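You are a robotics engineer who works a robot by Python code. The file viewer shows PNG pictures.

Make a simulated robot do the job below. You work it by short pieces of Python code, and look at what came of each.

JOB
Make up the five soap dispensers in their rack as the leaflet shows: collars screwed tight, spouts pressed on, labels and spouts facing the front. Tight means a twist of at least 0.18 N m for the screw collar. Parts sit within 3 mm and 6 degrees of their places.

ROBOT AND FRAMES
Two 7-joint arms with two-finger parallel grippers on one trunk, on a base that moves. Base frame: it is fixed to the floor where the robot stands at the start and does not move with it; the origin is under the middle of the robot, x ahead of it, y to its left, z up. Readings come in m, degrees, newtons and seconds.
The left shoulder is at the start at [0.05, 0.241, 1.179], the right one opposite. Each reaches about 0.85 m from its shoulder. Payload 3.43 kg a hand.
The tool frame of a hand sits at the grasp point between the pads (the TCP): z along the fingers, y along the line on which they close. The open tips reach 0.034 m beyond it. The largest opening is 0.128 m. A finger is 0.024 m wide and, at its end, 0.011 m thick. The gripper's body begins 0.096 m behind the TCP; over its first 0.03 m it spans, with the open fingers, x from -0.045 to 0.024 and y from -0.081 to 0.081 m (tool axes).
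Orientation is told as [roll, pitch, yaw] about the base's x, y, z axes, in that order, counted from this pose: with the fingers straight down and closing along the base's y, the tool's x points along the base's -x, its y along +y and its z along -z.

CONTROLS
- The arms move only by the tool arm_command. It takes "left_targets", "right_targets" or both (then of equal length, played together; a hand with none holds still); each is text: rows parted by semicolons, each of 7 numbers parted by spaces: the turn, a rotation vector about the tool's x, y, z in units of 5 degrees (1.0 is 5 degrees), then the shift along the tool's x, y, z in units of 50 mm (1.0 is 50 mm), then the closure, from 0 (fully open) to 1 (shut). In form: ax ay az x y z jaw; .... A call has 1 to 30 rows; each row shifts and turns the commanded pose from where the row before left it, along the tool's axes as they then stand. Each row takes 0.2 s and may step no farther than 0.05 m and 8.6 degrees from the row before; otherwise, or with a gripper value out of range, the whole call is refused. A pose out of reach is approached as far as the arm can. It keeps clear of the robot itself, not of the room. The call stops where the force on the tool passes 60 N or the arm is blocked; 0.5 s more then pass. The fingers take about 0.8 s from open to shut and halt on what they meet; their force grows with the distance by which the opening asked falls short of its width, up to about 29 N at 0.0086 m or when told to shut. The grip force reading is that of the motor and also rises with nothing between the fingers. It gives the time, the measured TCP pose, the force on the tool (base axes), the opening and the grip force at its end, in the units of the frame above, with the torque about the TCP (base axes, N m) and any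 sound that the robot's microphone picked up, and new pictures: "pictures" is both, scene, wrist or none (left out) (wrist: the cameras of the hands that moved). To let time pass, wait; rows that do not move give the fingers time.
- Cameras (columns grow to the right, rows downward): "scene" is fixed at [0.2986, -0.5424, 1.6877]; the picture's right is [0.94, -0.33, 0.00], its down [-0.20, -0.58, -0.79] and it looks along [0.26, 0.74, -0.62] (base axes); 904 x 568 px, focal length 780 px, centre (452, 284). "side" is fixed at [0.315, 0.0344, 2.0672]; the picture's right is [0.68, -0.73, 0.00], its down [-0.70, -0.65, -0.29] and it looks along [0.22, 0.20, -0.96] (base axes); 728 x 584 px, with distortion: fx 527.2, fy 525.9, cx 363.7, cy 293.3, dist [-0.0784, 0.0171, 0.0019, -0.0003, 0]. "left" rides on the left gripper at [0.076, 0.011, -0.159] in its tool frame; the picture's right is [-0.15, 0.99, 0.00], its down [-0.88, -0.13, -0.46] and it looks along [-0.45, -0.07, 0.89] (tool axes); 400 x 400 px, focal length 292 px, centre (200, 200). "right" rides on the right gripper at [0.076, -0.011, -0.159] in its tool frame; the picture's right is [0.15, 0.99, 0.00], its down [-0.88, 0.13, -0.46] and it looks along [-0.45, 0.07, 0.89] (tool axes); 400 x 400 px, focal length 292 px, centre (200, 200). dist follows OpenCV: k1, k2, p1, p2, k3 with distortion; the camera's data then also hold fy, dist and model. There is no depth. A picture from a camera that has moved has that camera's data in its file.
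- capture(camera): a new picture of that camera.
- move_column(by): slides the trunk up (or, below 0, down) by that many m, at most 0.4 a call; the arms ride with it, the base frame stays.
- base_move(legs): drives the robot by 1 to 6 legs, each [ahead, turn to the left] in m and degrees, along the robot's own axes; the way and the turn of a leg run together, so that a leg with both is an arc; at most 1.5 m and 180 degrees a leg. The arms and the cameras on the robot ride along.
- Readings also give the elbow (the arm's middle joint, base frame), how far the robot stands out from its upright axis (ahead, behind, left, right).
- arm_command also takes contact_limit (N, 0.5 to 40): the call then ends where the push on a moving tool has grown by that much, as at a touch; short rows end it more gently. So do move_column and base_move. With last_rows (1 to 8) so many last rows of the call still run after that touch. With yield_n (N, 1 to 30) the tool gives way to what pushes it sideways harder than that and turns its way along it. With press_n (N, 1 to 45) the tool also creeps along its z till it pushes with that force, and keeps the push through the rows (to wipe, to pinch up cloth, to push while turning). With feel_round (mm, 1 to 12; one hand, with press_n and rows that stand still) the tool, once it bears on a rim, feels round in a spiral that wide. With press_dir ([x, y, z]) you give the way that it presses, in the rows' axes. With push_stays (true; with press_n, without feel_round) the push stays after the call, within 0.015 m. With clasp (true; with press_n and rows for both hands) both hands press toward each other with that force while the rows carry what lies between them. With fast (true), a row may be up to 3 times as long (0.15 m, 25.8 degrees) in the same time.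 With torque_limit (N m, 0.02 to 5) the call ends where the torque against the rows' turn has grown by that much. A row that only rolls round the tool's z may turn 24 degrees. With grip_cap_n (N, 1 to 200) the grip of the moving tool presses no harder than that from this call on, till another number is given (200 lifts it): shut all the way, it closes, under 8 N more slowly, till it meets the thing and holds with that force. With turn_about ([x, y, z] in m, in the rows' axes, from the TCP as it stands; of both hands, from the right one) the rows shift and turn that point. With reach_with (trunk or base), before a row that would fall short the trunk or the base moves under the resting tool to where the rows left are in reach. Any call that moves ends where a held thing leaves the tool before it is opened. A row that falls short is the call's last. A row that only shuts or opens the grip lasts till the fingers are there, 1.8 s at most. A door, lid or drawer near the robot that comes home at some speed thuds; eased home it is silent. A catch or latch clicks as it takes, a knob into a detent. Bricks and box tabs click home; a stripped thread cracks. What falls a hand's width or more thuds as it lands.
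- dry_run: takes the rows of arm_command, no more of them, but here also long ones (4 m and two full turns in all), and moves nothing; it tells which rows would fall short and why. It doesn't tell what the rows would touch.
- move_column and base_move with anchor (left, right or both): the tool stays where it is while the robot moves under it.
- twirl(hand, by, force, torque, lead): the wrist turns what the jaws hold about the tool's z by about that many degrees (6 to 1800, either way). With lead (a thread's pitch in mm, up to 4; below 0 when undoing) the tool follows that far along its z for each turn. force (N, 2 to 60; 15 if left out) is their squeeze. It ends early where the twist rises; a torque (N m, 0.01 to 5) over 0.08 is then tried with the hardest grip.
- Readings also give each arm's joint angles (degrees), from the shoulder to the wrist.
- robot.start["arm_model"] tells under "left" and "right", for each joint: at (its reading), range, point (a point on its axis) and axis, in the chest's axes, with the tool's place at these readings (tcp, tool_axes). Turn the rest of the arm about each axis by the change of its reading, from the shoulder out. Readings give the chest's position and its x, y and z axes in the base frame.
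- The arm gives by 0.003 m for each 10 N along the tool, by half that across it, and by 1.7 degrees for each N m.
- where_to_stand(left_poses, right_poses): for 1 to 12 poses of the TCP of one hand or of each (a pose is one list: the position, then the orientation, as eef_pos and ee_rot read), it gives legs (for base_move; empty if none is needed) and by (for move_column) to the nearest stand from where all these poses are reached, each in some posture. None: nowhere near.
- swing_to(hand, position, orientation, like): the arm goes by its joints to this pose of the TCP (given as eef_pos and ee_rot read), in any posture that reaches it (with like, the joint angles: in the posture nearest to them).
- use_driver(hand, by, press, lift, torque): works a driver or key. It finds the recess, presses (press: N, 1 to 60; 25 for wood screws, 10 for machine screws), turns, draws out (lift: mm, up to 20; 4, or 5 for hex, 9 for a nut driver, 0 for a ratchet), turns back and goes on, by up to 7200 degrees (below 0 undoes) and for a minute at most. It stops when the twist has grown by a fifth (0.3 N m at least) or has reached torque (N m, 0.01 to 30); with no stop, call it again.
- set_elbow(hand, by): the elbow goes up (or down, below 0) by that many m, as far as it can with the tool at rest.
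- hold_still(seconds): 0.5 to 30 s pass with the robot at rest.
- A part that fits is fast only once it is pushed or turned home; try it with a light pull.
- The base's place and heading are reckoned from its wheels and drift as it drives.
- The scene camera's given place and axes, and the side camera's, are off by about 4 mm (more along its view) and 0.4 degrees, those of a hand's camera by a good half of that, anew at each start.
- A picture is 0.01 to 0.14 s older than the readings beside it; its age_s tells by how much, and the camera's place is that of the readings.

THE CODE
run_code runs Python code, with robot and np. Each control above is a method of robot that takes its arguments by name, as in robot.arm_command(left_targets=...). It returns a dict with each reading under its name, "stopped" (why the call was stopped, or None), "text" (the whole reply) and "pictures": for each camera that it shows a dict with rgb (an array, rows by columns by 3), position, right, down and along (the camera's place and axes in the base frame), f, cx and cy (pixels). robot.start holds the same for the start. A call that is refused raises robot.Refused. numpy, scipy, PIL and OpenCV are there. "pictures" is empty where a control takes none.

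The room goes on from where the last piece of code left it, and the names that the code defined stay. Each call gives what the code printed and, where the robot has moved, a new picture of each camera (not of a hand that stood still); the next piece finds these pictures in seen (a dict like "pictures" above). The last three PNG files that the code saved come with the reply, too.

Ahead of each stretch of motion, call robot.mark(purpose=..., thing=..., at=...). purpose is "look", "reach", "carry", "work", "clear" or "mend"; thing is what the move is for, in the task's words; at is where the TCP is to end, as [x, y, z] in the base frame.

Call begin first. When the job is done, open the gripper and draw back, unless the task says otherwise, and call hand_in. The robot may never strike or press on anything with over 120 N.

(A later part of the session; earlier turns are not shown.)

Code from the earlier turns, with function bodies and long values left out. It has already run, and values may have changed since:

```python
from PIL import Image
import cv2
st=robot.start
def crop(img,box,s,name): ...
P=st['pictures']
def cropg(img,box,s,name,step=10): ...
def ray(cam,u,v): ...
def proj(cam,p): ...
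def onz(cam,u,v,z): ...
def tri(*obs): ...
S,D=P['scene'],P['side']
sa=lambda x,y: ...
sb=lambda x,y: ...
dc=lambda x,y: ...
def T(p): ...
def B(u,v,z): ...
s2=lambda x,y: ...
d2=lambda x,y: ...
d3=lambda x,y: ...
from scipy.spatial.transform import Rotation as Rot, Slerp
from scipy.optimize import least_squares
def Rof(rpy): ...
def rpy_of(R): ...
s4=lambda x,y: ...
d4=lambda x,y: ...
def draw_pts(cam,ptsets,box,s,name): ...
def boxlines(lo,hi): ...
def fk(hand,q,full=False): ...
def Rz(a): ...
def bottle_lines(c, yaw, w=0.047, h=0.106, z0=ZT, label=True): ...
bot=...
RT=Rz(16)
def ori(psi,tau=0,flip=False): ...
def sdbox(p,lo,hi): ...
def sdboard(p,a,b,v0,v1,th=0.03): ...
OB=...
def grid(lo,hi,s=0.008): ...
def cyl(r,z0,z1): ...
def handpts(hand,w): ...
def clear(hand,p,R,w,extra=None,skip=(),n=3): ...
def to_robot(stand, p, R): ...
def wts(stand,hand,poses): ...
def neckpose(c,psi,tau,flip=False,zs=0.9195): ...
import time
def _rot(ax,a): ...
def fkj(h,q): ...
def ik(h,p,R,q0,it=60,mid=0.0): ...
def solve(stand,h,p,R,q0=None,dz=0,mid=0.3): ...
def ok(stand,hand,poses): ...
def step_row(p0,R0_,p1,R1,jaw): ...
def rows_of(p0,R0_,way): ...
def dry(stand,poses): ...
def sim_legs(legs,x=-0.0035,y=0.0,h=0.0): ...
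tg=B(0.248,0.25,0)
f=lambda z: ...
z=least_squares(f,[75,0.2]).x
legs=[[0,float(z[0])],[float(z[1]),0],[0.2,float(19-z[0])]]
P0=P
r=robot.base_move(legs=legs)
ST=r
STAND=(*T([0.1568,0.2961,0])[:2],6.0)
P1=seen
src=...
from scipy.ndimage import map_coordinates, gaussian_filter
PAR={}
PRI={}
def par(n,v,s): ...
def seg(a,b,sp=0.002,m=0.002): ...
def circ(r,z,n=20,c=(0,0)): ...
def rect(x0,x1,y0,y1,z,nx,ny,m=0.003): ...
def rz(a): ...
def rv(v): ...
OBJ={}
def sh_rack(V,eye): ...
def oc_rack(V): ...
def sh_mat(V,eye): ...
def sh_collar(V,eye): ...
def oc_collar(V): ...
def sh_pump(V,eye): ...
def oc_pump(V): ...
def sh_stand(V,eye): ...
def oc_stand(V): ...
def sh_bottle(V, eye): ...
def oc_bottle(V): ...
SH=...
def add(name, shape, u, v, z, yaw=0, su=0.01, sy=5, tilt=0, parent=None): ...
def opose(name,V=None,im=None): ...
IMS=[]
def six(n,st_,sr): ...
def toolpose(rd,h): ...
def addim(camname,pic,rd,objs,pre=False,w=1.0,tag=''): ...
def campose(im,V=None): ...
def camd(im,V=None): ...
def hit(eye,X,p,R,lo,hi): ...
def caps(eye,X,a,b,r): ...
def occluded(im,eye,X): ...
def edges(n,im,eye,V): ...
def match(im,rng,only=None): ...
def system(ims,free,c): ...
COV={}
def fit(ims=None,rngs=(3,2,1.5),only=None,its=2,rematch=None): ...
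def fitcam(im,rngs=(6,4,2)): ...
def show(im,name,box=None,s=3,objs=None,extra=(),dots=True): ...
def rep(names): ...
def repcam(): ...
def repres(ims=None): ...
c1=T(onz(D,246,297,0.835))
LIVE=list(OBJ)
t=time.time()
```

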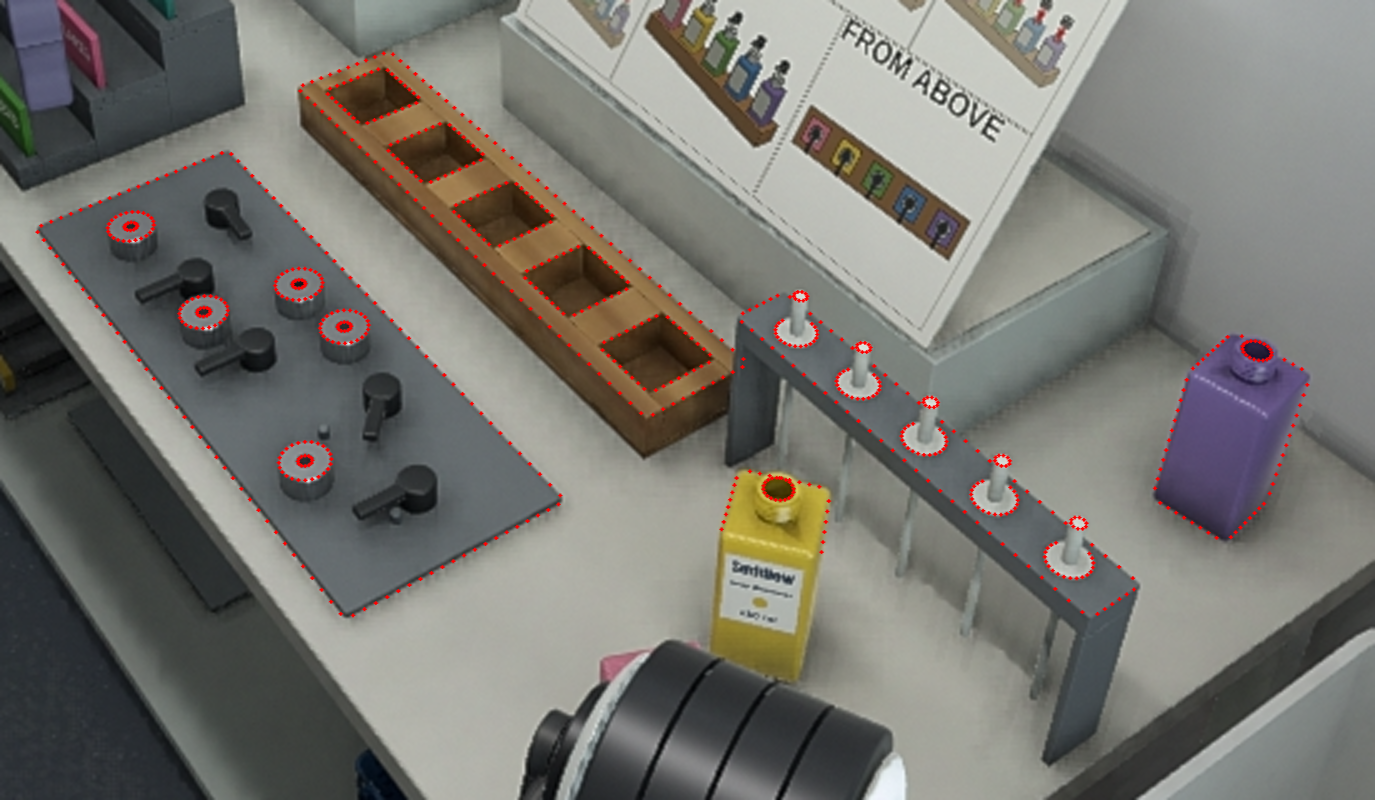

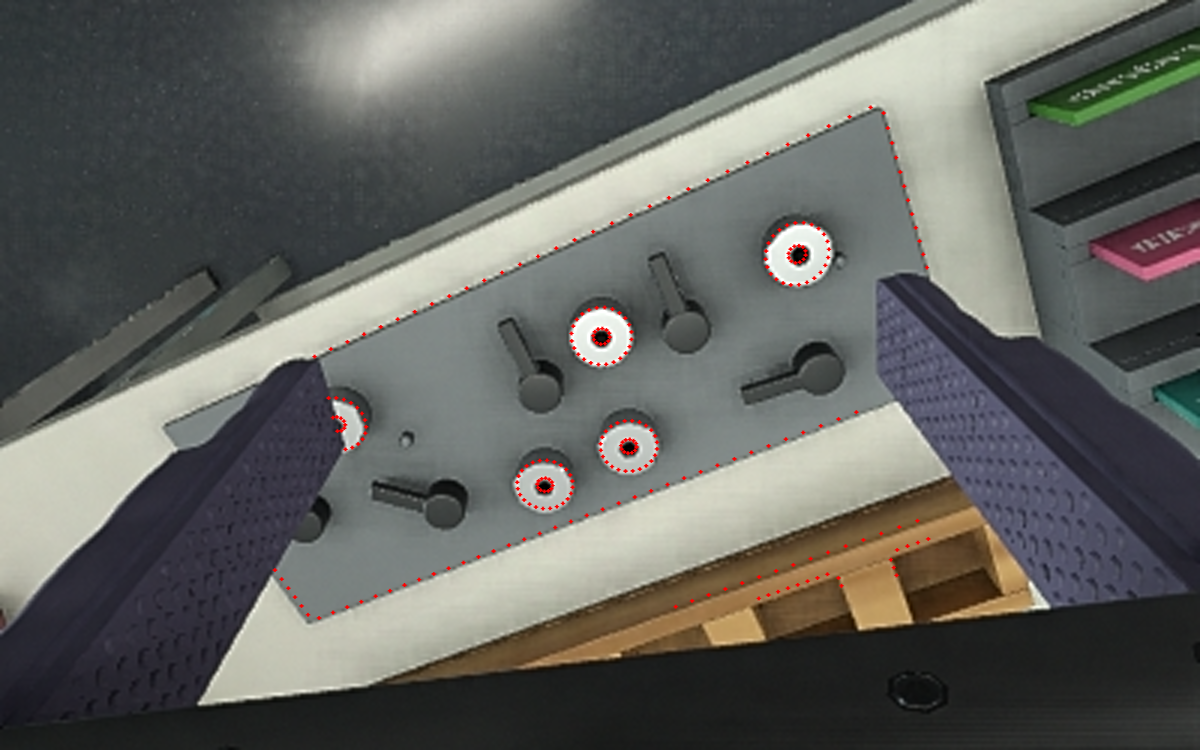

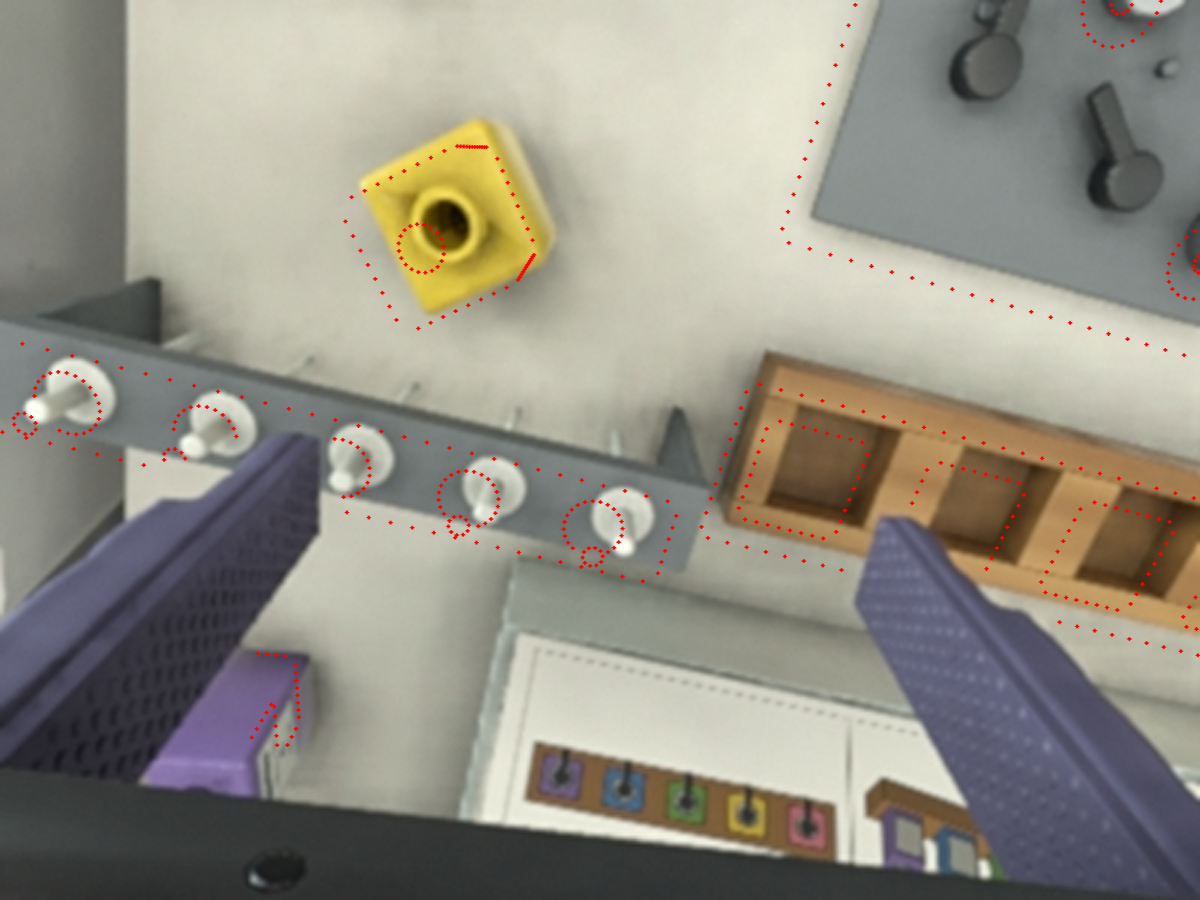

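```python
cR_=camd(IMS[5]);cL_=camd(IMS[6])
pairs=[(opose('p1')[0],onz(cR_,1037/5,20+760/5,0.9344)),(opose('p5')[0],onz(cR_,133/5,20+551/5,0.9344)),(opose('yellow')[0],onz(cR_,744/5,20+274/5,0.934)),(opose('blue')[0],onz(cL_,232.5,251,0.934))]
for a,b in pairs:print(a,b-a)
c0=np.array([0.23,0.24,0])
def rigid(x,p): return rz(x[2])@(p-c0)+c0+[x[0],x[1],0]
x=least_squares(lambda x:np.concatenate([(rigid(x,a)-b)[:2] for a,b in pairs]),[0,0,0]).x;print(x,[rigid(x,a)-b for a,b in pairs])
for n in OBJ:
    p=rigid(x,opose(n)[0]);par(n+'.u',p[0],0.05);par(n+'.v',p[1],0.05);par(n+'.a',PAR[n+'.a']+x[2],PRI[n+'.a'][1])
for k,d in zip(('pre.u','pre.v','pre.a'),x):PAR[k]+=d;PRI[k]=(PAR[k],0.05)
fit(rngs=(4,3,2,1.5));rep(LIVE);repcam();repres()
print({k:round(float(v),4) for k,v in PAR.items() if '.' not in k})
show(IMS[6],'b.png',(0,50,400,300));show(IMS[5],'c.png',(0,0,400,300));show(IMS[3],'a.png',(140,120,560,420))
```

```text
[ 0.7349 -0.0412  0.9344] [-0.0081  0.0097 -0.    ]
[ 0.7346 -0.2417  0.9344] [-0.0061  0.0045 -0.    ]
[ 0.6493 -0.1235  0.934 ] [-0.0097  0.007  -0.    ]
[0.7151 0.7082 0.934 ] [-0.0115  0.0079 -0.    ]
[-0.0096  0.0052  0.0044] [array([-0.0002, -0.0023,  0.    ]), array([-0.0013,  0.0029,  0.    ]), array([0.0017, 0.    , 0.    ]), array([-0.0001, -0.0006,  0.    ])]
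rack      [0.7087 0.2327 0.8523] yaw 0.3 sd mm [np.float64(1.53), np.float64(1.45), np.float64(1.51)] 
mat       [0.5335 0.232  0.8198] yaw 0.2 sd mm [np.float64(1.47), np.float64(1.42), np.float64(1.55)] 
stand     [ 0.7254 -0.1328  0.9367] yaw 0.3 sd mm [np.float64(1.74), np.float64(1.63), np.float64(1.43)] 
c1        [0.5034 0.3782 0.8404] yaw 0.3 sd mm [np.float64(1.5), np.float64(1.49), 0.0] 
c2        [0.567  0.2618 0.8404] yaw 0.3 sd mm [np.float64(1.47), np.float64(1.41), 0.0] 
c3        [0.5703 0.2098 0.8404] yaw 0.3 sd mm [np.float64(1.48), np.float64(1.4), 0.0] 
c4        [0.5035 0.2735 0.8404] yaw 0.3 sd mm [np.float64(1.46), np.float64(1.42), 0.0] 
c5        [0.4917 0.1239 0.8404] yaw 0.3 sd mm [np.float64(1.49), np.float64(1.43), 0.0] 
p1        [ 0.725  -0.0328  0.9384] yaw 0.3 sd mm [np.float64(1.63), np.float64(1.52), 0.0] 
p2        [ 0.7253 -0.0828  0.9384] yaw 0.3 sd mm [np.float64(1.68), np.float64(1.56), 0.0] 
p3        [ 0.7254 -0.1329  0.9384] yaw 0.3 sd mm [np.float64(1.73), np.float64(1.62), 0.0] 
p4        [ 0.7257 -0.1831  0.9384] yaw 0.3 sd mm [np.float64(1.79), np.float64(1.68), 0.0] 
p5        [ 0.7259 -0.2332  0.9384] yaw 0.3 sd mm [np.float64(1.86), np.float64(1.75), 0.0] 
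pink      [ 0.5233 -0.1688  0.938 ] yaw 248.0 sd mm [np.float64(1.72), np.float64(1.63), 0.0] 
yellow    [ 0.6399 -0.1156  0.938 ] yaw 217.9 sd mm [np.float64(1.67), np.float64(1.56), 0.0] 
green     [0.9064 0.4316 0.938 ] yaw 163.6 sd mm [np.float64(1.84), np.float64(1.71), 0.0] 
blue      [0.701  0.7167 0.938 ] yaw 202.2 sd mm [np.float64(1.87), np.float64(1.85), 0.0] 
purple    [ 0.923  -0.1897  0.938 ] yaw 98.9 sd mm [np.float64(2.04), np.float64(1.85), 0.0] 
scene [2.   0.94 0.64] [ 0.06  -0.241  0.241] sd [2.13 1.49 2.06]
side [-2.34  0.99 -3.4 ] [-0.06   0.167  0.18 ] sd [2.23 2.41 2.08]
left [ 0.17 -0.62  0.84] [ 0.099  0.025 -0.13 ] sd [1.7 1.6 1.3]
right [-0.21 -1.43  3.8 ] [-0.052 -0.094  0.169] sd [1.51 1.5  1.22]
drift -0.007724331265710209 0.006502379833518135 0.5734438244622876
0 scene start 972 med|r| 0.10 
1 side start 1124 med|r| 0.12 
2 scene drive 458 med|r| 0.13 
3 side drive 757 med|r| 0.12 
4 left start 321 med|r| 0.10 [ 0.  0. -0.]
5 right drive 433 med|r| 0.12 [-0. -0.  0.]
6 left drive 92 med|r| 0.19 [ 0. -0.  0.]
{'pitch': 0.0822, 'pk': 0.0514, 'rW': 0.0798, 'rL': 0.4104, 'mW': 0.1514, 'mL': 0.4125, 'cR': 0.0154, 'cr': 0.0043, 'dR': 0.0117, 'sR': 0.0038, 'sH': 0.027, 'tW': 0.0359, 'tL': 0.2607, 'bW': 0.0491, 'nH': 0.0164, 'bH': 0.121, 'nr': 0.0078, 'lW': 0.0406, 'lT': 0.0342, 'lB': 0.0795, 'zt': 0.812, 'zc': 0.8404, 'zp': 0.9384, 'zb': 0.938}
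at 11 s; pictures: b.png, c.png, a.png
```

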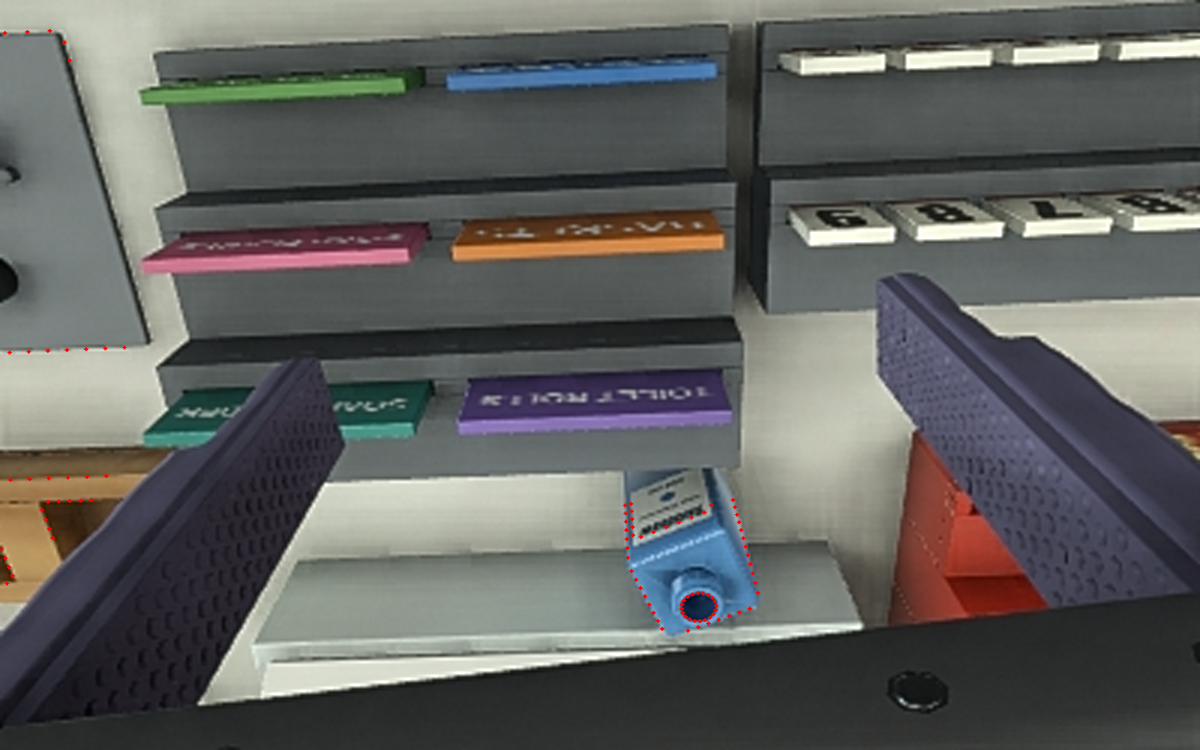

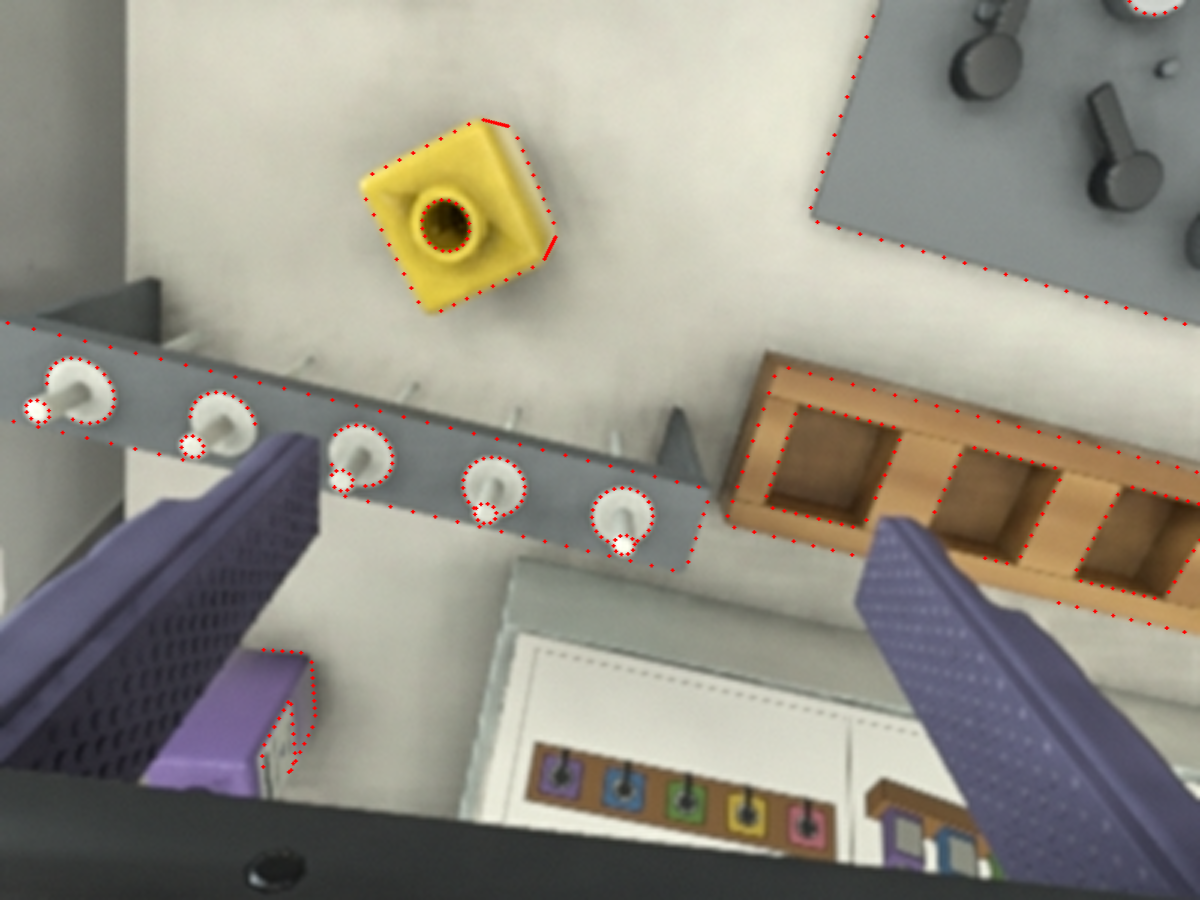

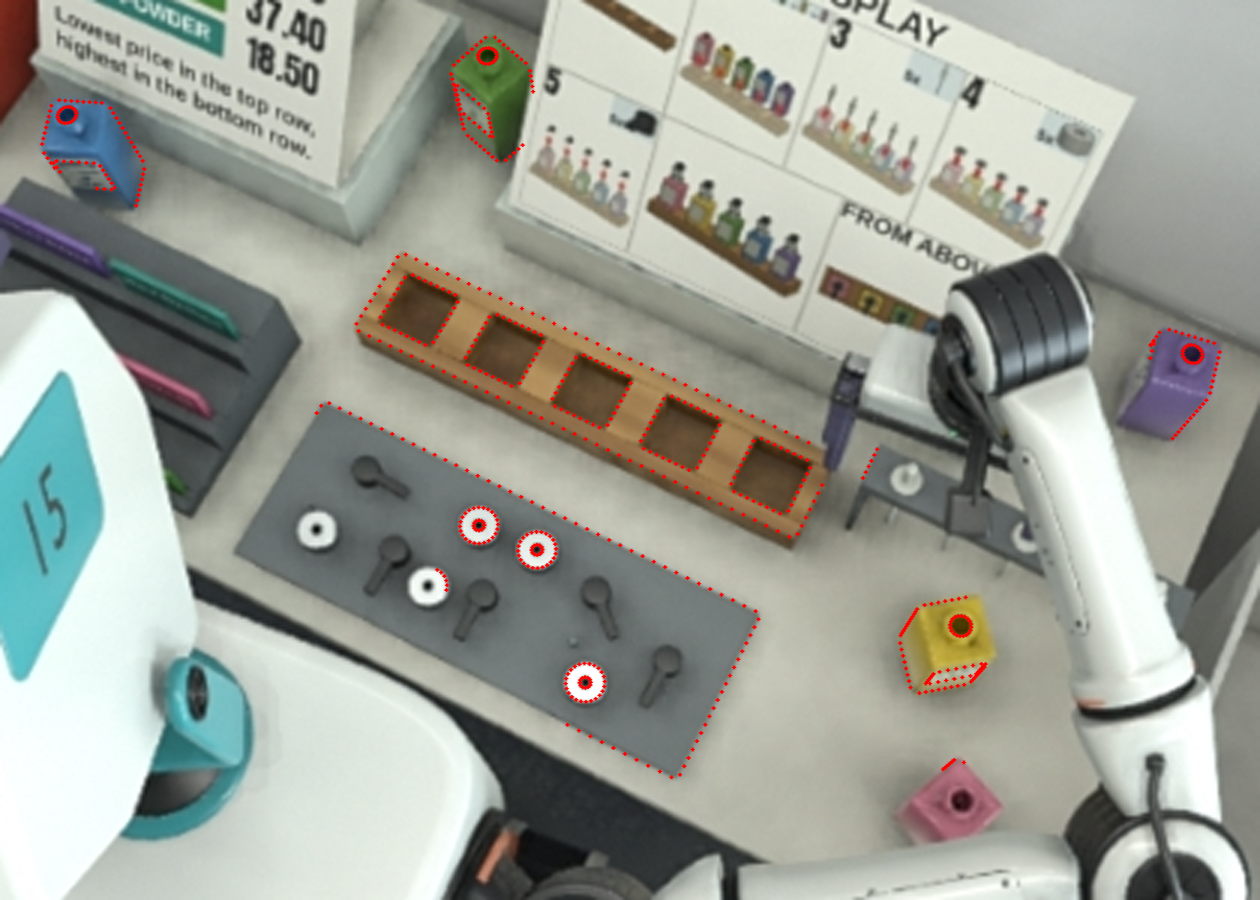

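```python
src2=r'''
SHIFT=np.array([-0.011,0.008,0.005])
def clear(hand,p,R,w,extra=None,skip=(),n=3):
    q=handpts(hand,w)@R.T+p
    if extra is not None:q=np.vstack([q,extra@R.T+p])
    r=[(round(float(f(q-SHIFT).min()),4),k) for k,f in OB.items() if k not in skip]
    for o in LIVE:
        if OBJ[o]['shape']=='bottle' and o not in skip and not OBJ[o]['parent']:
            c,Rb=opose(o);x=(q-c)@Rb;r.append((round(float(min(sdbox(x,(-.0246,-.0246,-.121),(.0246,.0246,-.016)).min(),sdbox(x,(-.012,-.012,-.02),(.012,.012,TOPH.get(o,0))).min())),4),o))
    return sorted(r)[:n]
def jawof(w): return float(np.clip(1-w/0.128,0,1))
def slerp(Ra,Rb,t): return Ra@rv(t*Rot.from_matrix(Ra.T@Rb).as_rotvec())
def ang(Ra,Rb): return np.degrees(Rot.from_matrix(Ra.T@Rb).magnitude())
def plan(h,way,v=0.04,w=7.5,blend=0.04,ease=True,start=None):
    # way: (p,R,opening or None); smooth path through the corners, cut into rows
    W=[start or CMD[h]]
    for p,R,o in way:W.append((np.array(p,float),R,W[-1][2] if o is None else o))
    lerp=lambda a,b,t:(a[0]+(b[0]-a[0])*t,slerp(a[1],b[1],t),a[2]+(b[2]-a[2])*t)
    Ls=[max(np.linalg.norm(b[0]-a[0]),ang(a[1],b[1])*v/w,1e-6) for a,b in zip(W,W[1:])]
    bl=blend if isinstance(blend,(list,tuple)) else [blend]*len(W)
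    rr=[0]+[min(bl[i-1],0.5*Ls[i-1],0.5*Ls[i]) for i in range(1,len(W)-1)]+[0]
    Dn=[W[0]]
    for i in range(len(W)-1):
        for t in np.linspace(rr[i]/Ls[i],1-rr[i+1]/Ls[i],25)[1:]:Dn.append(lerp(W[i],W[i+1],t))
        if i<len(W)-2 and rr[i+1]>0:
            a=Dn[-1];b=lerp(W[i+1],W[i+2],rr[i+1]/Ls[i+1])
            for t in np.linspace(0,1,13)[1:]:Dn.append(lerp(lerp(a,W[i+1],t),lerp(W[i+1],b,t),t))
    s=np.r_[0,np.cumsum([max(np.linalg.norm(b[0]-a[0])/v,ang(a[1],b[1])/w,1e-9) for a,b in zip(Dn,Dn[1:])])]
    n=1
    while True:
        k=np.arange(n);sp=np.minimum(1,np.minimum(0.45*(k+1),0.35*(n-k))) if ease else np.ones(n)
        if sp.sum()>=s[-1]-1e-6:break
        n+=1
    out=[]
    for x in np.cumsum(sp)/sp.sum()*s[-1]:
        j=min(max(np.searchsorted(s,x),1),len(s)-1);out.append(lerp(Dn[j-1],Dn[j],min(1,(x-s[j-1])/(s[j]-s[j-1]))))
    return out
def rowtext(h,path): return rows_of(CMD[h][0],CMD[h][1],[(p,R,jawof(o)) for p,R,o in path])
def check(h,path,extra=None,skip=(),dry=True):
    m={}
    for i,(p,R,o) in enumerate(path):
        for d,k in clear(h,p,R,max(o,HELDW.get(h,0)),extra,skip,n=4):
            if d<m.get(k,(9,))[0]:m[k]=(d,i)
    print(h,len(path),'rows; nearest:',sorted([(d,k,i) for k,(d,i) in m.items()])[:4])
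    if dry and len(path)<=30:
        t=robot.dry_run(**{h+'_targets':rowtext(h,path)})['text'];print(t);return 'every row' in t
    return True
def status(r,hs=('left','right')):
    for h in hs:
        p,R=toolpose(r,h)
        print(h,'at',p,'off cmd mm',((p-CMD[h][0])*1e3).round(1),'deg %.2f'%ang(R,CMD[h][1]),'F',(RT.T@r[h+'_wrist_force']).round(1),'M',(RT.T@r[h+'_ft_torque']).round(2),'w',r[h+'_grip_width'],'g',r[h+'_gripper_force'],'q',np.round(r[h+'_joint angles']).astype(int))
    known=('clock','left_','right_','trunk travel','robot x','stands out','chest','stops so far','at ')
    ex=[l for l in r['text'].split('\n') if not l.startswith(known)]
    print('t',r['clock'],'chest z',r['chest position'][2],'|',' | '.join(ex))
def after(r,hs):
    global RD
    RD=r
    if r['stopped'] or 'commanded pose is now' in r['text']:
        for h in hs: CMD[h]=(*toolpose(r,h),CMD[h][2])
def run(paths,quiet=False,**kw):
    n=max(len(p) for p in paths.values());paths={h:p+[p[-1]]*(n-len(p)) for h,p in paths.items()}
    m=-(-n//30);sz=-(-n//m)
    for i in range(0,n,sz):
        r=robot.arm_command(**{h+'_targets':rowtext(h,p[i:i+sz]) for h,p in paths.items()},**kw)
        for h,p in paths.items():CMD[h]=p[i:i+sz][-1]
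        after(r,list(paths))
        if r['stopped']:break
    if not quiet:status(r,list(paths))
    return r
def mark(purpose,thing,p): robot.mark(purpose=purpose,thing=thing,at=[round(float(x),4) for x in RT@np.array(p)])
def snap(cams,objs=None,tag='',w=1.0):
    out=[]
    for c in cams:
        r=robot.capture(camera=c);out.append(addim(c,r['pictures'][c],r if 'left_eef_pos' in r else RD,objs or LIVE,tag=tag,w=w))
    return out
def grip(h,o,n=1,**kw):
    return run({h:[(CMD[h][0],CMD[h][1],o)]*n},**kw)
UP=np.array([0,0,1.])
'''
open('mov.py','w').write(src2);exec(src2)
TOPH={};HELDW={}
RD=ST
CMD={h:(*toolpose(ST,h),0.128) for h in('left','right')}
for c in('left','right'):PRI[c+'.tz']=(0,0.004)
for c in('scene','side'):PRI[c+'.tz']=(0,0.008)
for k in('zc','zp','zb','rack.z','mat.z','stand.z'):PRI[k]=(PAR[k],0.03)
pk_,Rk=opose('pink');psi=np.degrees(PAR['pink.a'])-180
Rg=ori(psi,25,True);pg=pk_-UP*0.033
pre=pg-Rg[:,2]*0.085
path=plan('right',[(pre,Rg,0.075)])
if check('right',path):
    mark('reach','pink bottle',pre);r=run({'right':path})
    rc=robot.capture(camera='right');print(rc.keys())
```

```text
right 18 rows; nearest: [(0.0251, 'pink', 14), (0.053, 'yellow', 11), (0.0794, 'stems', 6), (0.0925, 'stand', 8)]
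every row is in reach
right at [ 0.5107 -0.2029  0.9807] off cmd mm [ 0.8 -0.7 -1.3] deg 0.30 F [ 0.1 -0.   0.2] M [-0.02 -0.03  0.04] w 0.0749 g 0.1 q [ 92 125 -87 119 -66  85 -68]
t 15.4 chest z 1.1768 | right joints allow a turn about the tool's z of: [300.0, -110.0]
dict_keys(['stopped', 'text', 'taken', 'pictures'])
at 15 s; pictures: scene, right, side
```

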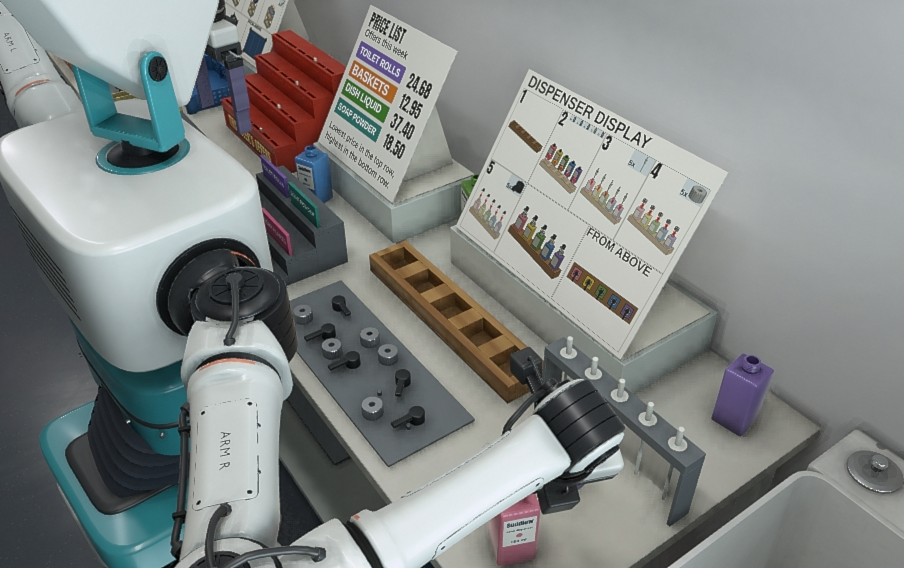

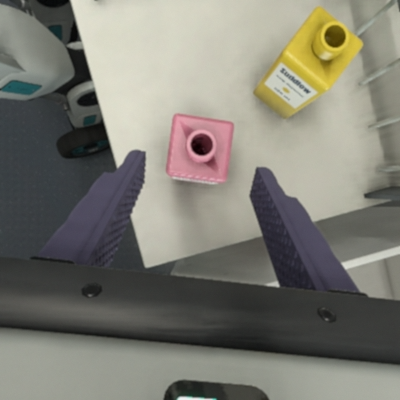

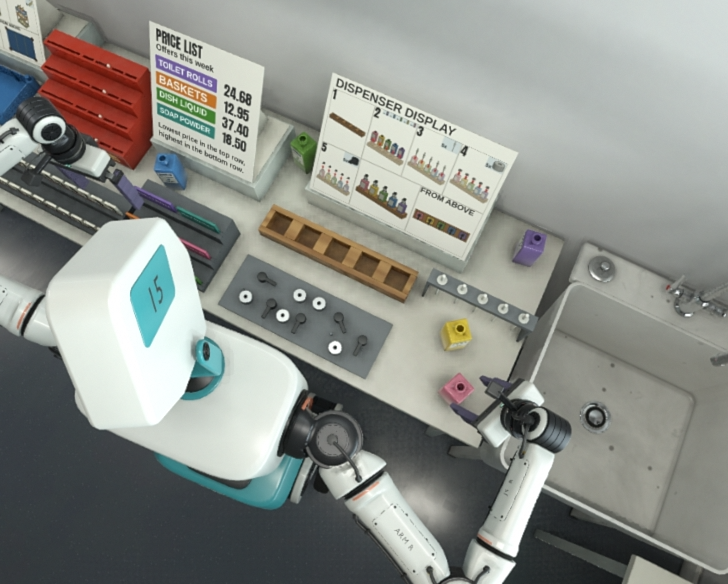

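```python
print(rc['text'],rc['taken'])
im=addim('right',seen['right'],RD,LIVE,tag='pre pink')
for m in IMS:
    if m['cam'] in('left','right'):
        p,R=m['tool'][m['cam']];print(m['cam'],m['tag'],R.T@(m['p']-p),(R.T@m['C']).T.ravel())
p,R=CMD['right'][:2];print('cmd',R.T@(im['p']-p),(R.T@im['C']).T.ravel())
print(seen['right']['position'],rc['pictures']['right']['position'])
fit(rngs=(4,2,1.5));rep(['rack','pink','yellow']);repcam();repres()
show(im,'a.png',(100,0,400,220),4)
```

```text
taken 
left start [ 0.0765  0.0136 -0.1587] [-0.1475  0.9891 -0.0001 -0.8797 -0.1312 -0.4571 -0.4521 -0.0673  0.8894]
right drive [ 0.0775 -0.0109 -0.1593] [ 0.1489  0.9889 -0.0005 -0.8802  0.1323 -0.4558 -0.4506  0.0683  0.8901]
left drive [ 0.0757  0.0114 -0.1574] [-0.1473  0.9891 -0.0007 -0.8807 -0.1314 -0.4552 -0.4503 -0.0664  0.8904]
right pre pink [ 0.0769 -0.015  -0.1601] [ 0.1471  0.9891 -0.0037 -0.8807  0.1292 -0.4557 -0.4503  0.0703  0.8901]
cmd [ 0.076  -0.0132 -0.1591] [ 0.1433  0.9897 -0.0003 -0.8812  0.1274 -0.4552 -0.4505  0.0655  0.8904]
[ 0.5329 -0.0508  1.1584] [ 0.5329 -0.0508  1.1584]
rack      [0.7067 0.2325 0.8562] yaw 0.3 sd mm [np.float64(1.0), np.float64(0.95), np.float64(2.4)] 
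pink      [ 0.5216 -0.1673  0.9416] yaw 247.6 sd mm [np.float64(0.56), np.float64(0.48), 0.0] 
yellow    [ 0.6379 -0.1144  0.9416] yaw 217.9 sd mm [np.float64(0.63), np.float64(0.45), 0.0] 
scene [ 0.49 -0.65  1.32] [ 0.058 -0.237  0.267] sd [1.81 1.72 2.1 ]
side [-2.55  1.09 -3.27] [-0.1    0.156  0.211] sd [2.12 2.36 2.76]
left [-0.91 -0.23 -1.42] [ 0.075 -0.041 -0.096] sd [1.72 1.5  2.29]
right [ 1.17 -1.39  1.39] [ 0.022 -0.094  0.219] sd [0.53 0.74 2.17]
drift -0.0073466059450639784 0.007708664389863977 0.5451490045149303
0 scene start 974 med|r| 0.10 
1 side start 1123 med|r| 0.12 
2 scene drive 467 med|r| 0.13 
3 side drive 753 med|r| 0.12 
4 left start 320 med|r| 0.10 [-0.  0. -0.]
5 right drive 435 med|r| 0.12 [-0.  0. -0.]
6 left drive 90 med|r| 0.17 [-0. -0.  0.]
7 right pre pink 151 med|r| 0.17 [ 0. -0.  0.]
at 15 s; pictures: a.png
```

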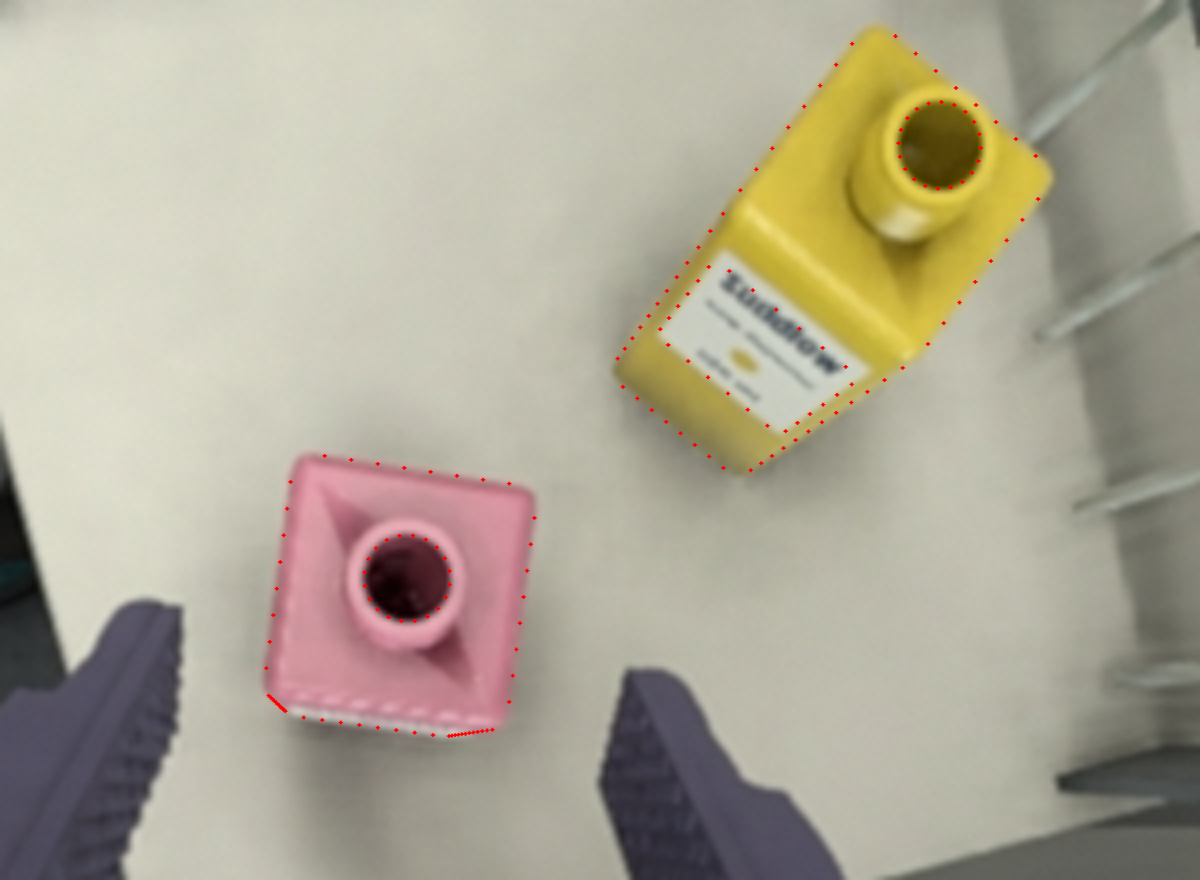

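```python
src3=r'''
def enom(h):
    s=1 if h=='left' else -1;az=np.radians(8.46);el=np.radians(27.1)
    al=np.array([-np.sin(el)*np.cos(az),-s*np.sin(el)*np.sin(az),np.cos(el)]);rt=np.array([-s*np.sin(az),np.cos(az),0])
    return np.array([EN[0],s*EN[1],EN[2]]),np.stack([rt,np.cross(al,rt),al],1)
def camtool(h,pic):
    C=RT.T@np.stack([pic['right'],pic['down'],pic['along']],1);U,_,Vt=np.linalg.svd(C);C=U@Vt
    e,E=enom(h);R=C@E.T;return RT.T@np.array(pic['position'])-R@e,R
_edges0=edges
def edges(n,im,eye,V):
    if n!='fingers':return _edges0(n,im,eye,V)
    p,R=im['tool'][im['cam']];w=im['open'][im['cam']]/2+V['fy'];z=V['fz'];a=V['fx'];E=[]
    for s in(1,-1):
        E+=[seg((-a,s*w,z),(a,s*w,z),10,0.004),seg((a,s*w,z),(a,s*(w+0.006),z),4,0.001),seg((-a,s*w,z),(-a,s*w,z-0.035),10,0.006)]
    X=np.vstack([e[0] for e in E])@R.T+p;return X,np.vstack([e[1] for e in E])@R.T,np.zeros(len(X))
_occ0=occluded
def occluded(im,eye,X):
    if len(X)==48 and 'fingers' in im['objs']:return np.zeros(48,bool)
    im2=dict(im);im2['objs']=[o for o in im['objs'] if o!='fingers'];return _occ0(im2,eye,X)
LOG=[]
def after(r,hs):
    global RD
    RD=r;stop=r['stopped'] or 'commanded pose is now' in r['text']
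    for h in hs:
        pic=robot.capture(camera=h)['pictures'][h];PIC[h]=pic;p,R=camtool(h,pic);MEAS[h]=(p,R)
        pr,Rr=toolpose(r,h);LOG.append((h,R.T@(pr-p),Rot.from_matrix(R.T@Rr).as_rotvec(degrees=True)))
        if stop:CMD[h]=(p,R,CMD[h][2])
def sync(h): CMD[h]=(*MEAS[h],CMD[h][2])
def status(r,hs=('left','right')):
    for h in hs:
        p,R=MEAS[h]
        print(h,'at',p,'off cmd mm',((p-CMD[h][0])*1e3).round(1),'deg',Rot.from_matrix(R@CMD[h][1].T).as_rotvec(degrees=True).round(2),'F',(RT.T@r[h+'_wrist_force']).round(1),'M',(RT.T@r[h+'_ft_torque']).round(2),'w',r[h+'_grip_width'],'g',r[h+'_gripper_force'],'q',np.round(r[h+'_joint angles']).astype(int))
    known=('clock','left_','right_','trunk travel','robot x','stands out','chest','stops so far','at ')
    ex=[l for l in r['text'].split('\n') if not l.startswith(known)]
    print('t',r['clock'],'chest z',r['chest position'][2],'|',' | '.join(ex))
def snap(cams,objs=None,tag='',w=1.0):
    out=[]
    for c in cams:
        im=addim(c,robot.capture(camera=c)['pictures'][c],RD,objs or LIVE,tag=tag,w=w)
        for h in('left','right'):
            if h in MEAS:im['tool'][h]=MEAS[h]
        if c in('left','right'):im['tool'][c]=camtool(c,im['pic'])
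        out.append(im)
    return out
def rep(names):
    for n in names:
        p,R=opose(n);print('%-9s'%n,p,'yaw %.1f'%np.degrees(PAR[n+'.a']),'sd mm',[round(float(1e3*COV.get(n+k,0)),2) for k in('.u','.v','.z')],('tilt %.2f %.2f'%tuple(np.degrees([PAR[n+'.rx'],PAR[n+'.ry']]))) if OBJ[n]['tilt'] else '')
def dims(): print({k:round(float(v),4) for k,v in PAR.items() if '.' not in k})
'''
open('v2.py','w').write(src3);exec(src3)
EN=[0.0762,0.0113,-0.159];PIC={};MEAS={}
par('fx',0.012,0.0007);par('fy',0,0.0005);par('fz',0.034,0.0005)
OBJ['fingers']=dict(shape='fingers',z=[],tilt=0,parent=None,ps=['fx','fy','fz'])
for m in IMS:
    if m['cam'] in('left','right'):
        m['tool'][m['cam']]=camtool(m['cam'],m['pic'])
        if not m['pre']: m['objs'].append('fingers')
par('lT',0.028,0.002)
fit(rngs=(4,2,1.5));rep(['rack','mat','pink','yellow']);repcam();repres();dims()
show(IMS[7],'a.png',(60,100,340,260),5);show(IMS[6],'b.png',(60,100,340,260),5)
after(RD,['left','right']);status(RD)
```

```text
rack      [0.7076 0.2329 0.8555] yaw 0.1 sd mm [0.47, 0.41, 1.02] 
mat       [0.5327 0.2329 0.8231] yaw 0.0 sd mm [0.37, 0.4, 1.03] 
pink      [ 0.521  -0.1672  0.9413] yaw 247.5 sd mm [0.19, 0.22, 0.0] 
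yellow    [ 0.6377 -0.1146  0.9413] yaw 217.7 sd mm [0.24, 0.19, 0.0] 
scene [ 0.71 -1.27  0.24] [ 0.05  -0.142  0.322] sd [1.76 1.11 1.19]
side [-2.49 -0.33 -4.68] [-0.086  0.214  0.315] sd [1.95 2.16 1.25]
left [ 0.65  0.63 -0.36] [-0.011 -0.091  0.019] sd [0.51 0.58 0.87]
right [ 0.58 -1.43  1.14] [-0.005 -0.105  0.379] sd [0.31 0.39 0.93]
drift -0.009104555244433894 0.008637117506039304 0.4956866827981028
0 scene start 976 med|r| 0.10 
1 side start 1125 med|r| 0.12 
2 scene drive 471 med|r| 0.13 
3 side drive 758 med|r| 0.13 
4 left start 320 med|r| 0.10 [-0.  0. -0.]
5 right drive 473 med|r| 0.13 [ 0.0001 -0.0001 -0.0001]
6 left drive 119 med|r| 0.13 [ 0. -0.  0.]
7 right pre pink 199 med|r| 0.17 [-0.0001  0.      0.0001]
{'pitch': 0.0821, 'pk': 0.0513, 'rW': 0.0796, 'rL': 0.4097, 'mW': 0.1511, 'mL': 0.4118, 'cR': 0.0154, 'cr': 0.0043, 'dR': 0.0116, 'sR': 0.0037, 'sH': 0.027, 'tW': 0.0358, 'tL': 0.2601, 'bW': 0.0493, 'nH': 0.0166, 'bH': 0.1208, 'nr': 0.0079, 'lW': 0.0405, 'lT': 0.0282, 'lB': 0.0793, 'zt': 0.812, 'zc': 0.8436, 'zp': 0.9416, 'zb': 0.9413, 'fx': 0.0116, 'fy': 0.0008, 'fz': 0.0338}
left at [0.5332 0.6786 1.1016] off cmd mm [ 0.6  0.2 -1.5] deg [ 0.04  0.02 -0.01] F [ 0.3 -0.7  0. ] M [0.03 0.05 0.  ] w 0.1281 g 0.1 q [  0 116  15 112 119 -93  26]
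right at [ 0.5078 -0.2016  0.9821] off cmd mm [-2.1  0.6  0. ] deg [ 0.05  0.07 -0.21] F [ 0.1 -0.   0.2] M [-0.02 -0.03  0.04] w 0.0749 g 0.1 q [ 92 125 -87 119 -66  85 -68]
t 15.4 chest z 1.1768 | right joints allow a turn about the tool's z of: [300.0, -110.0]
at 15 s; pictures: a.png, b.png
```

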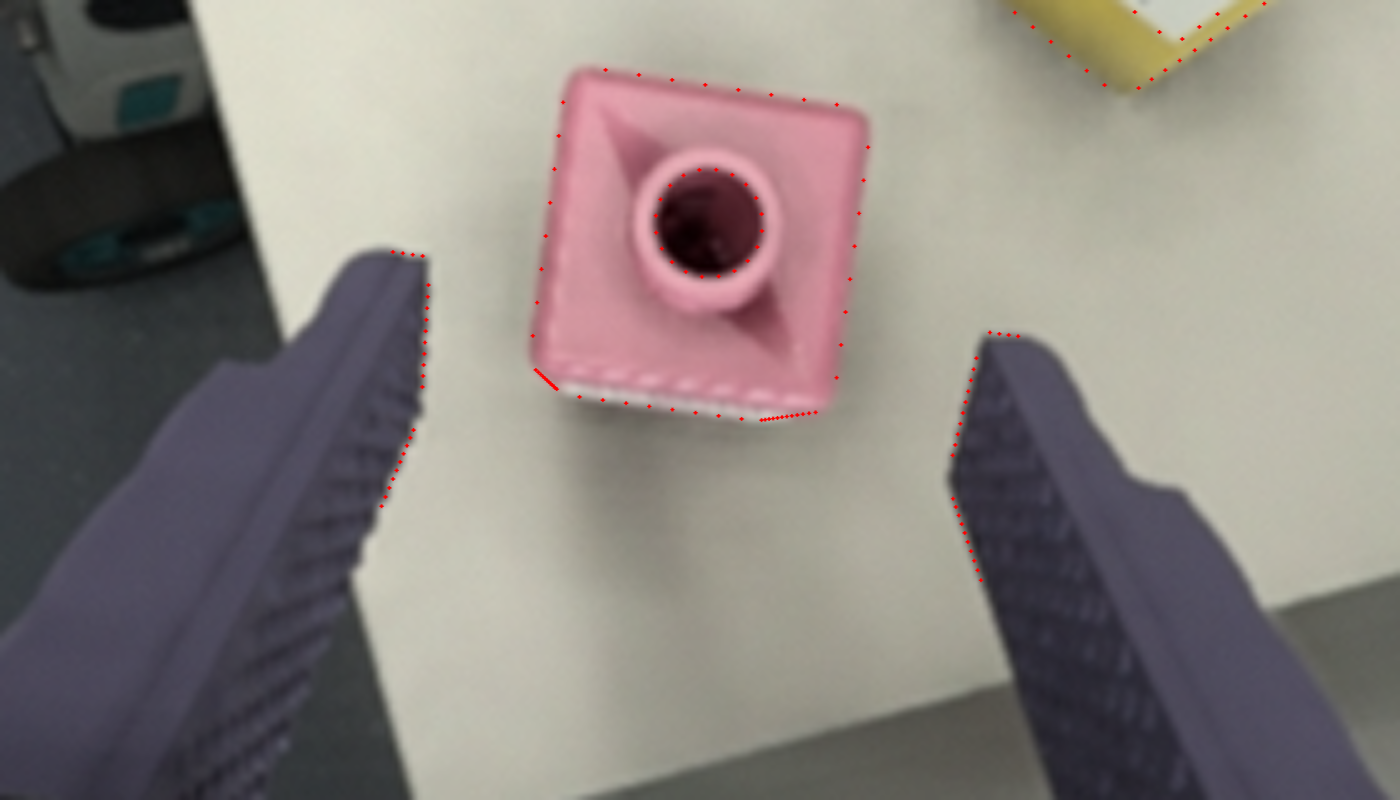

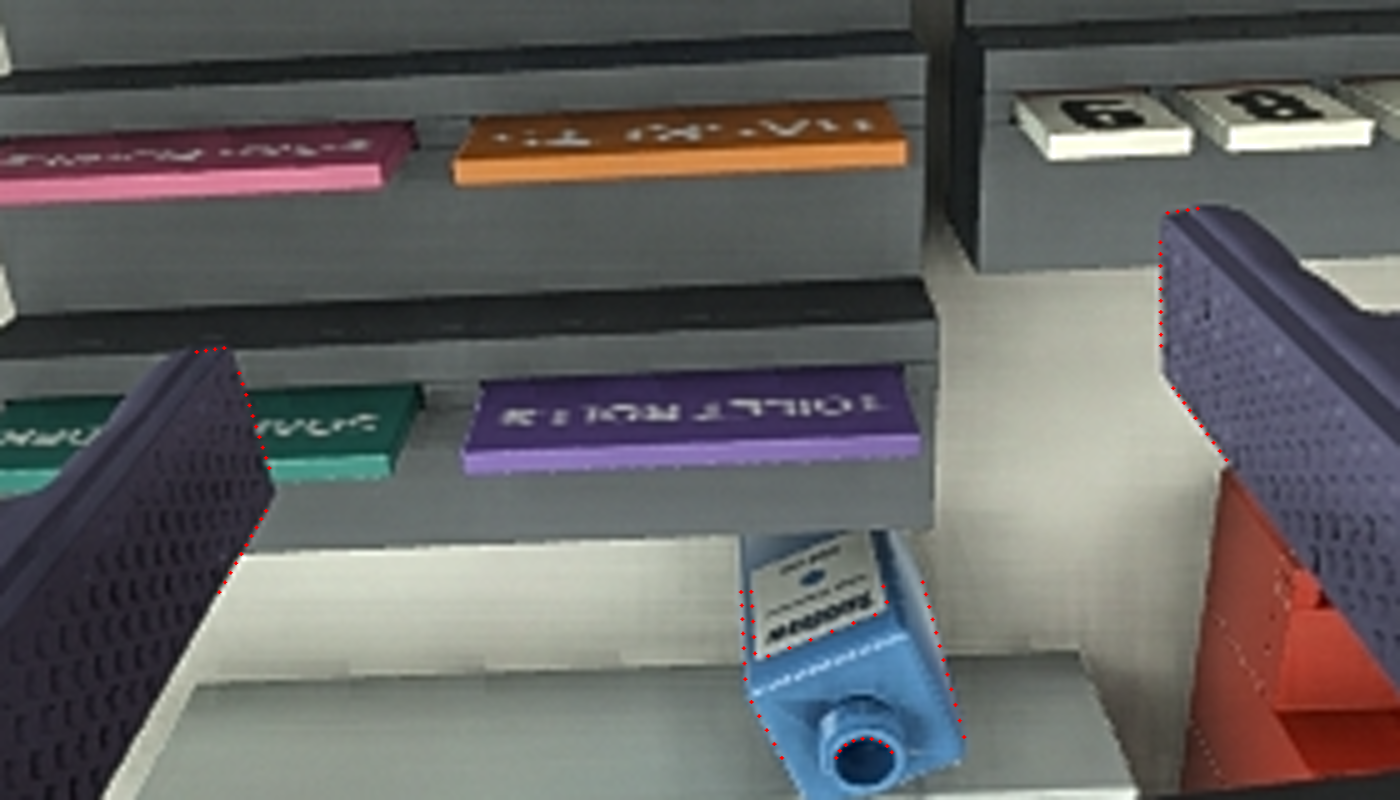

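```python
SHIFT=np.array([-0.012,0.009,0.008])
sync('right');sync('left')
pk_,Rk=opose('pink');psi=np.degrees(PAR['pink.a'])-180
Rg=ori(psi,25,True);pg=pk_-UP*0.033
path=plan('right',[(pg,Rg,0.066)],v=0.03);path.append((pg,Rg,0.036))
mark('reach','pink bottle',pg);r=run({'right':path})
def held(name,new,h,sy=1.5,tilt=1.0,su=0.002):
    p,R=opose(name);add(new,OBJ[name]['shape'],*p,np.degrees(PAR[name+'.a']),su=su,sy=sy,tilt=tilt,parent=(h,*MEAS[h]))
    LIVE.remove(name);LIVE.append(new)
held('pink','pinkH','right')
im,=snap(['right'],LIVE+['fingers'][:0],'grip pink');fit([im],only=['pinkH']);rep(['pink','pinkH']);show(im,'a.png',(80,60,340,280),4)
```

```text
right at [ 0.5211 -0.1649  0.9092] off cmd mm [0.1 2.3 0.9] deg [-0.19 -0.13  0.36] F [ 0.1 -0.5 -0.6] M [-0.01 -0.01  0.04] w 0.0493 g 28.8 q [  91  121 -102  123  -74   69  -66]
t 17.7 chest z 1.1786 | right joints allow a turn about the tool's z of: [330.0, -110.0]
pink      [ 0.521  -0.1672  0.9413] yaw 247.5 sd mm [0.19, 0.22, 0.0] 
pinkH     [ 0.5205 -0.1664  0.9424] yaw 247.5 sd mm [0.16, 0.15, 0.83] tilt 0.04 0.03
at 18 s; pictures: scene, right, side, a.png
```

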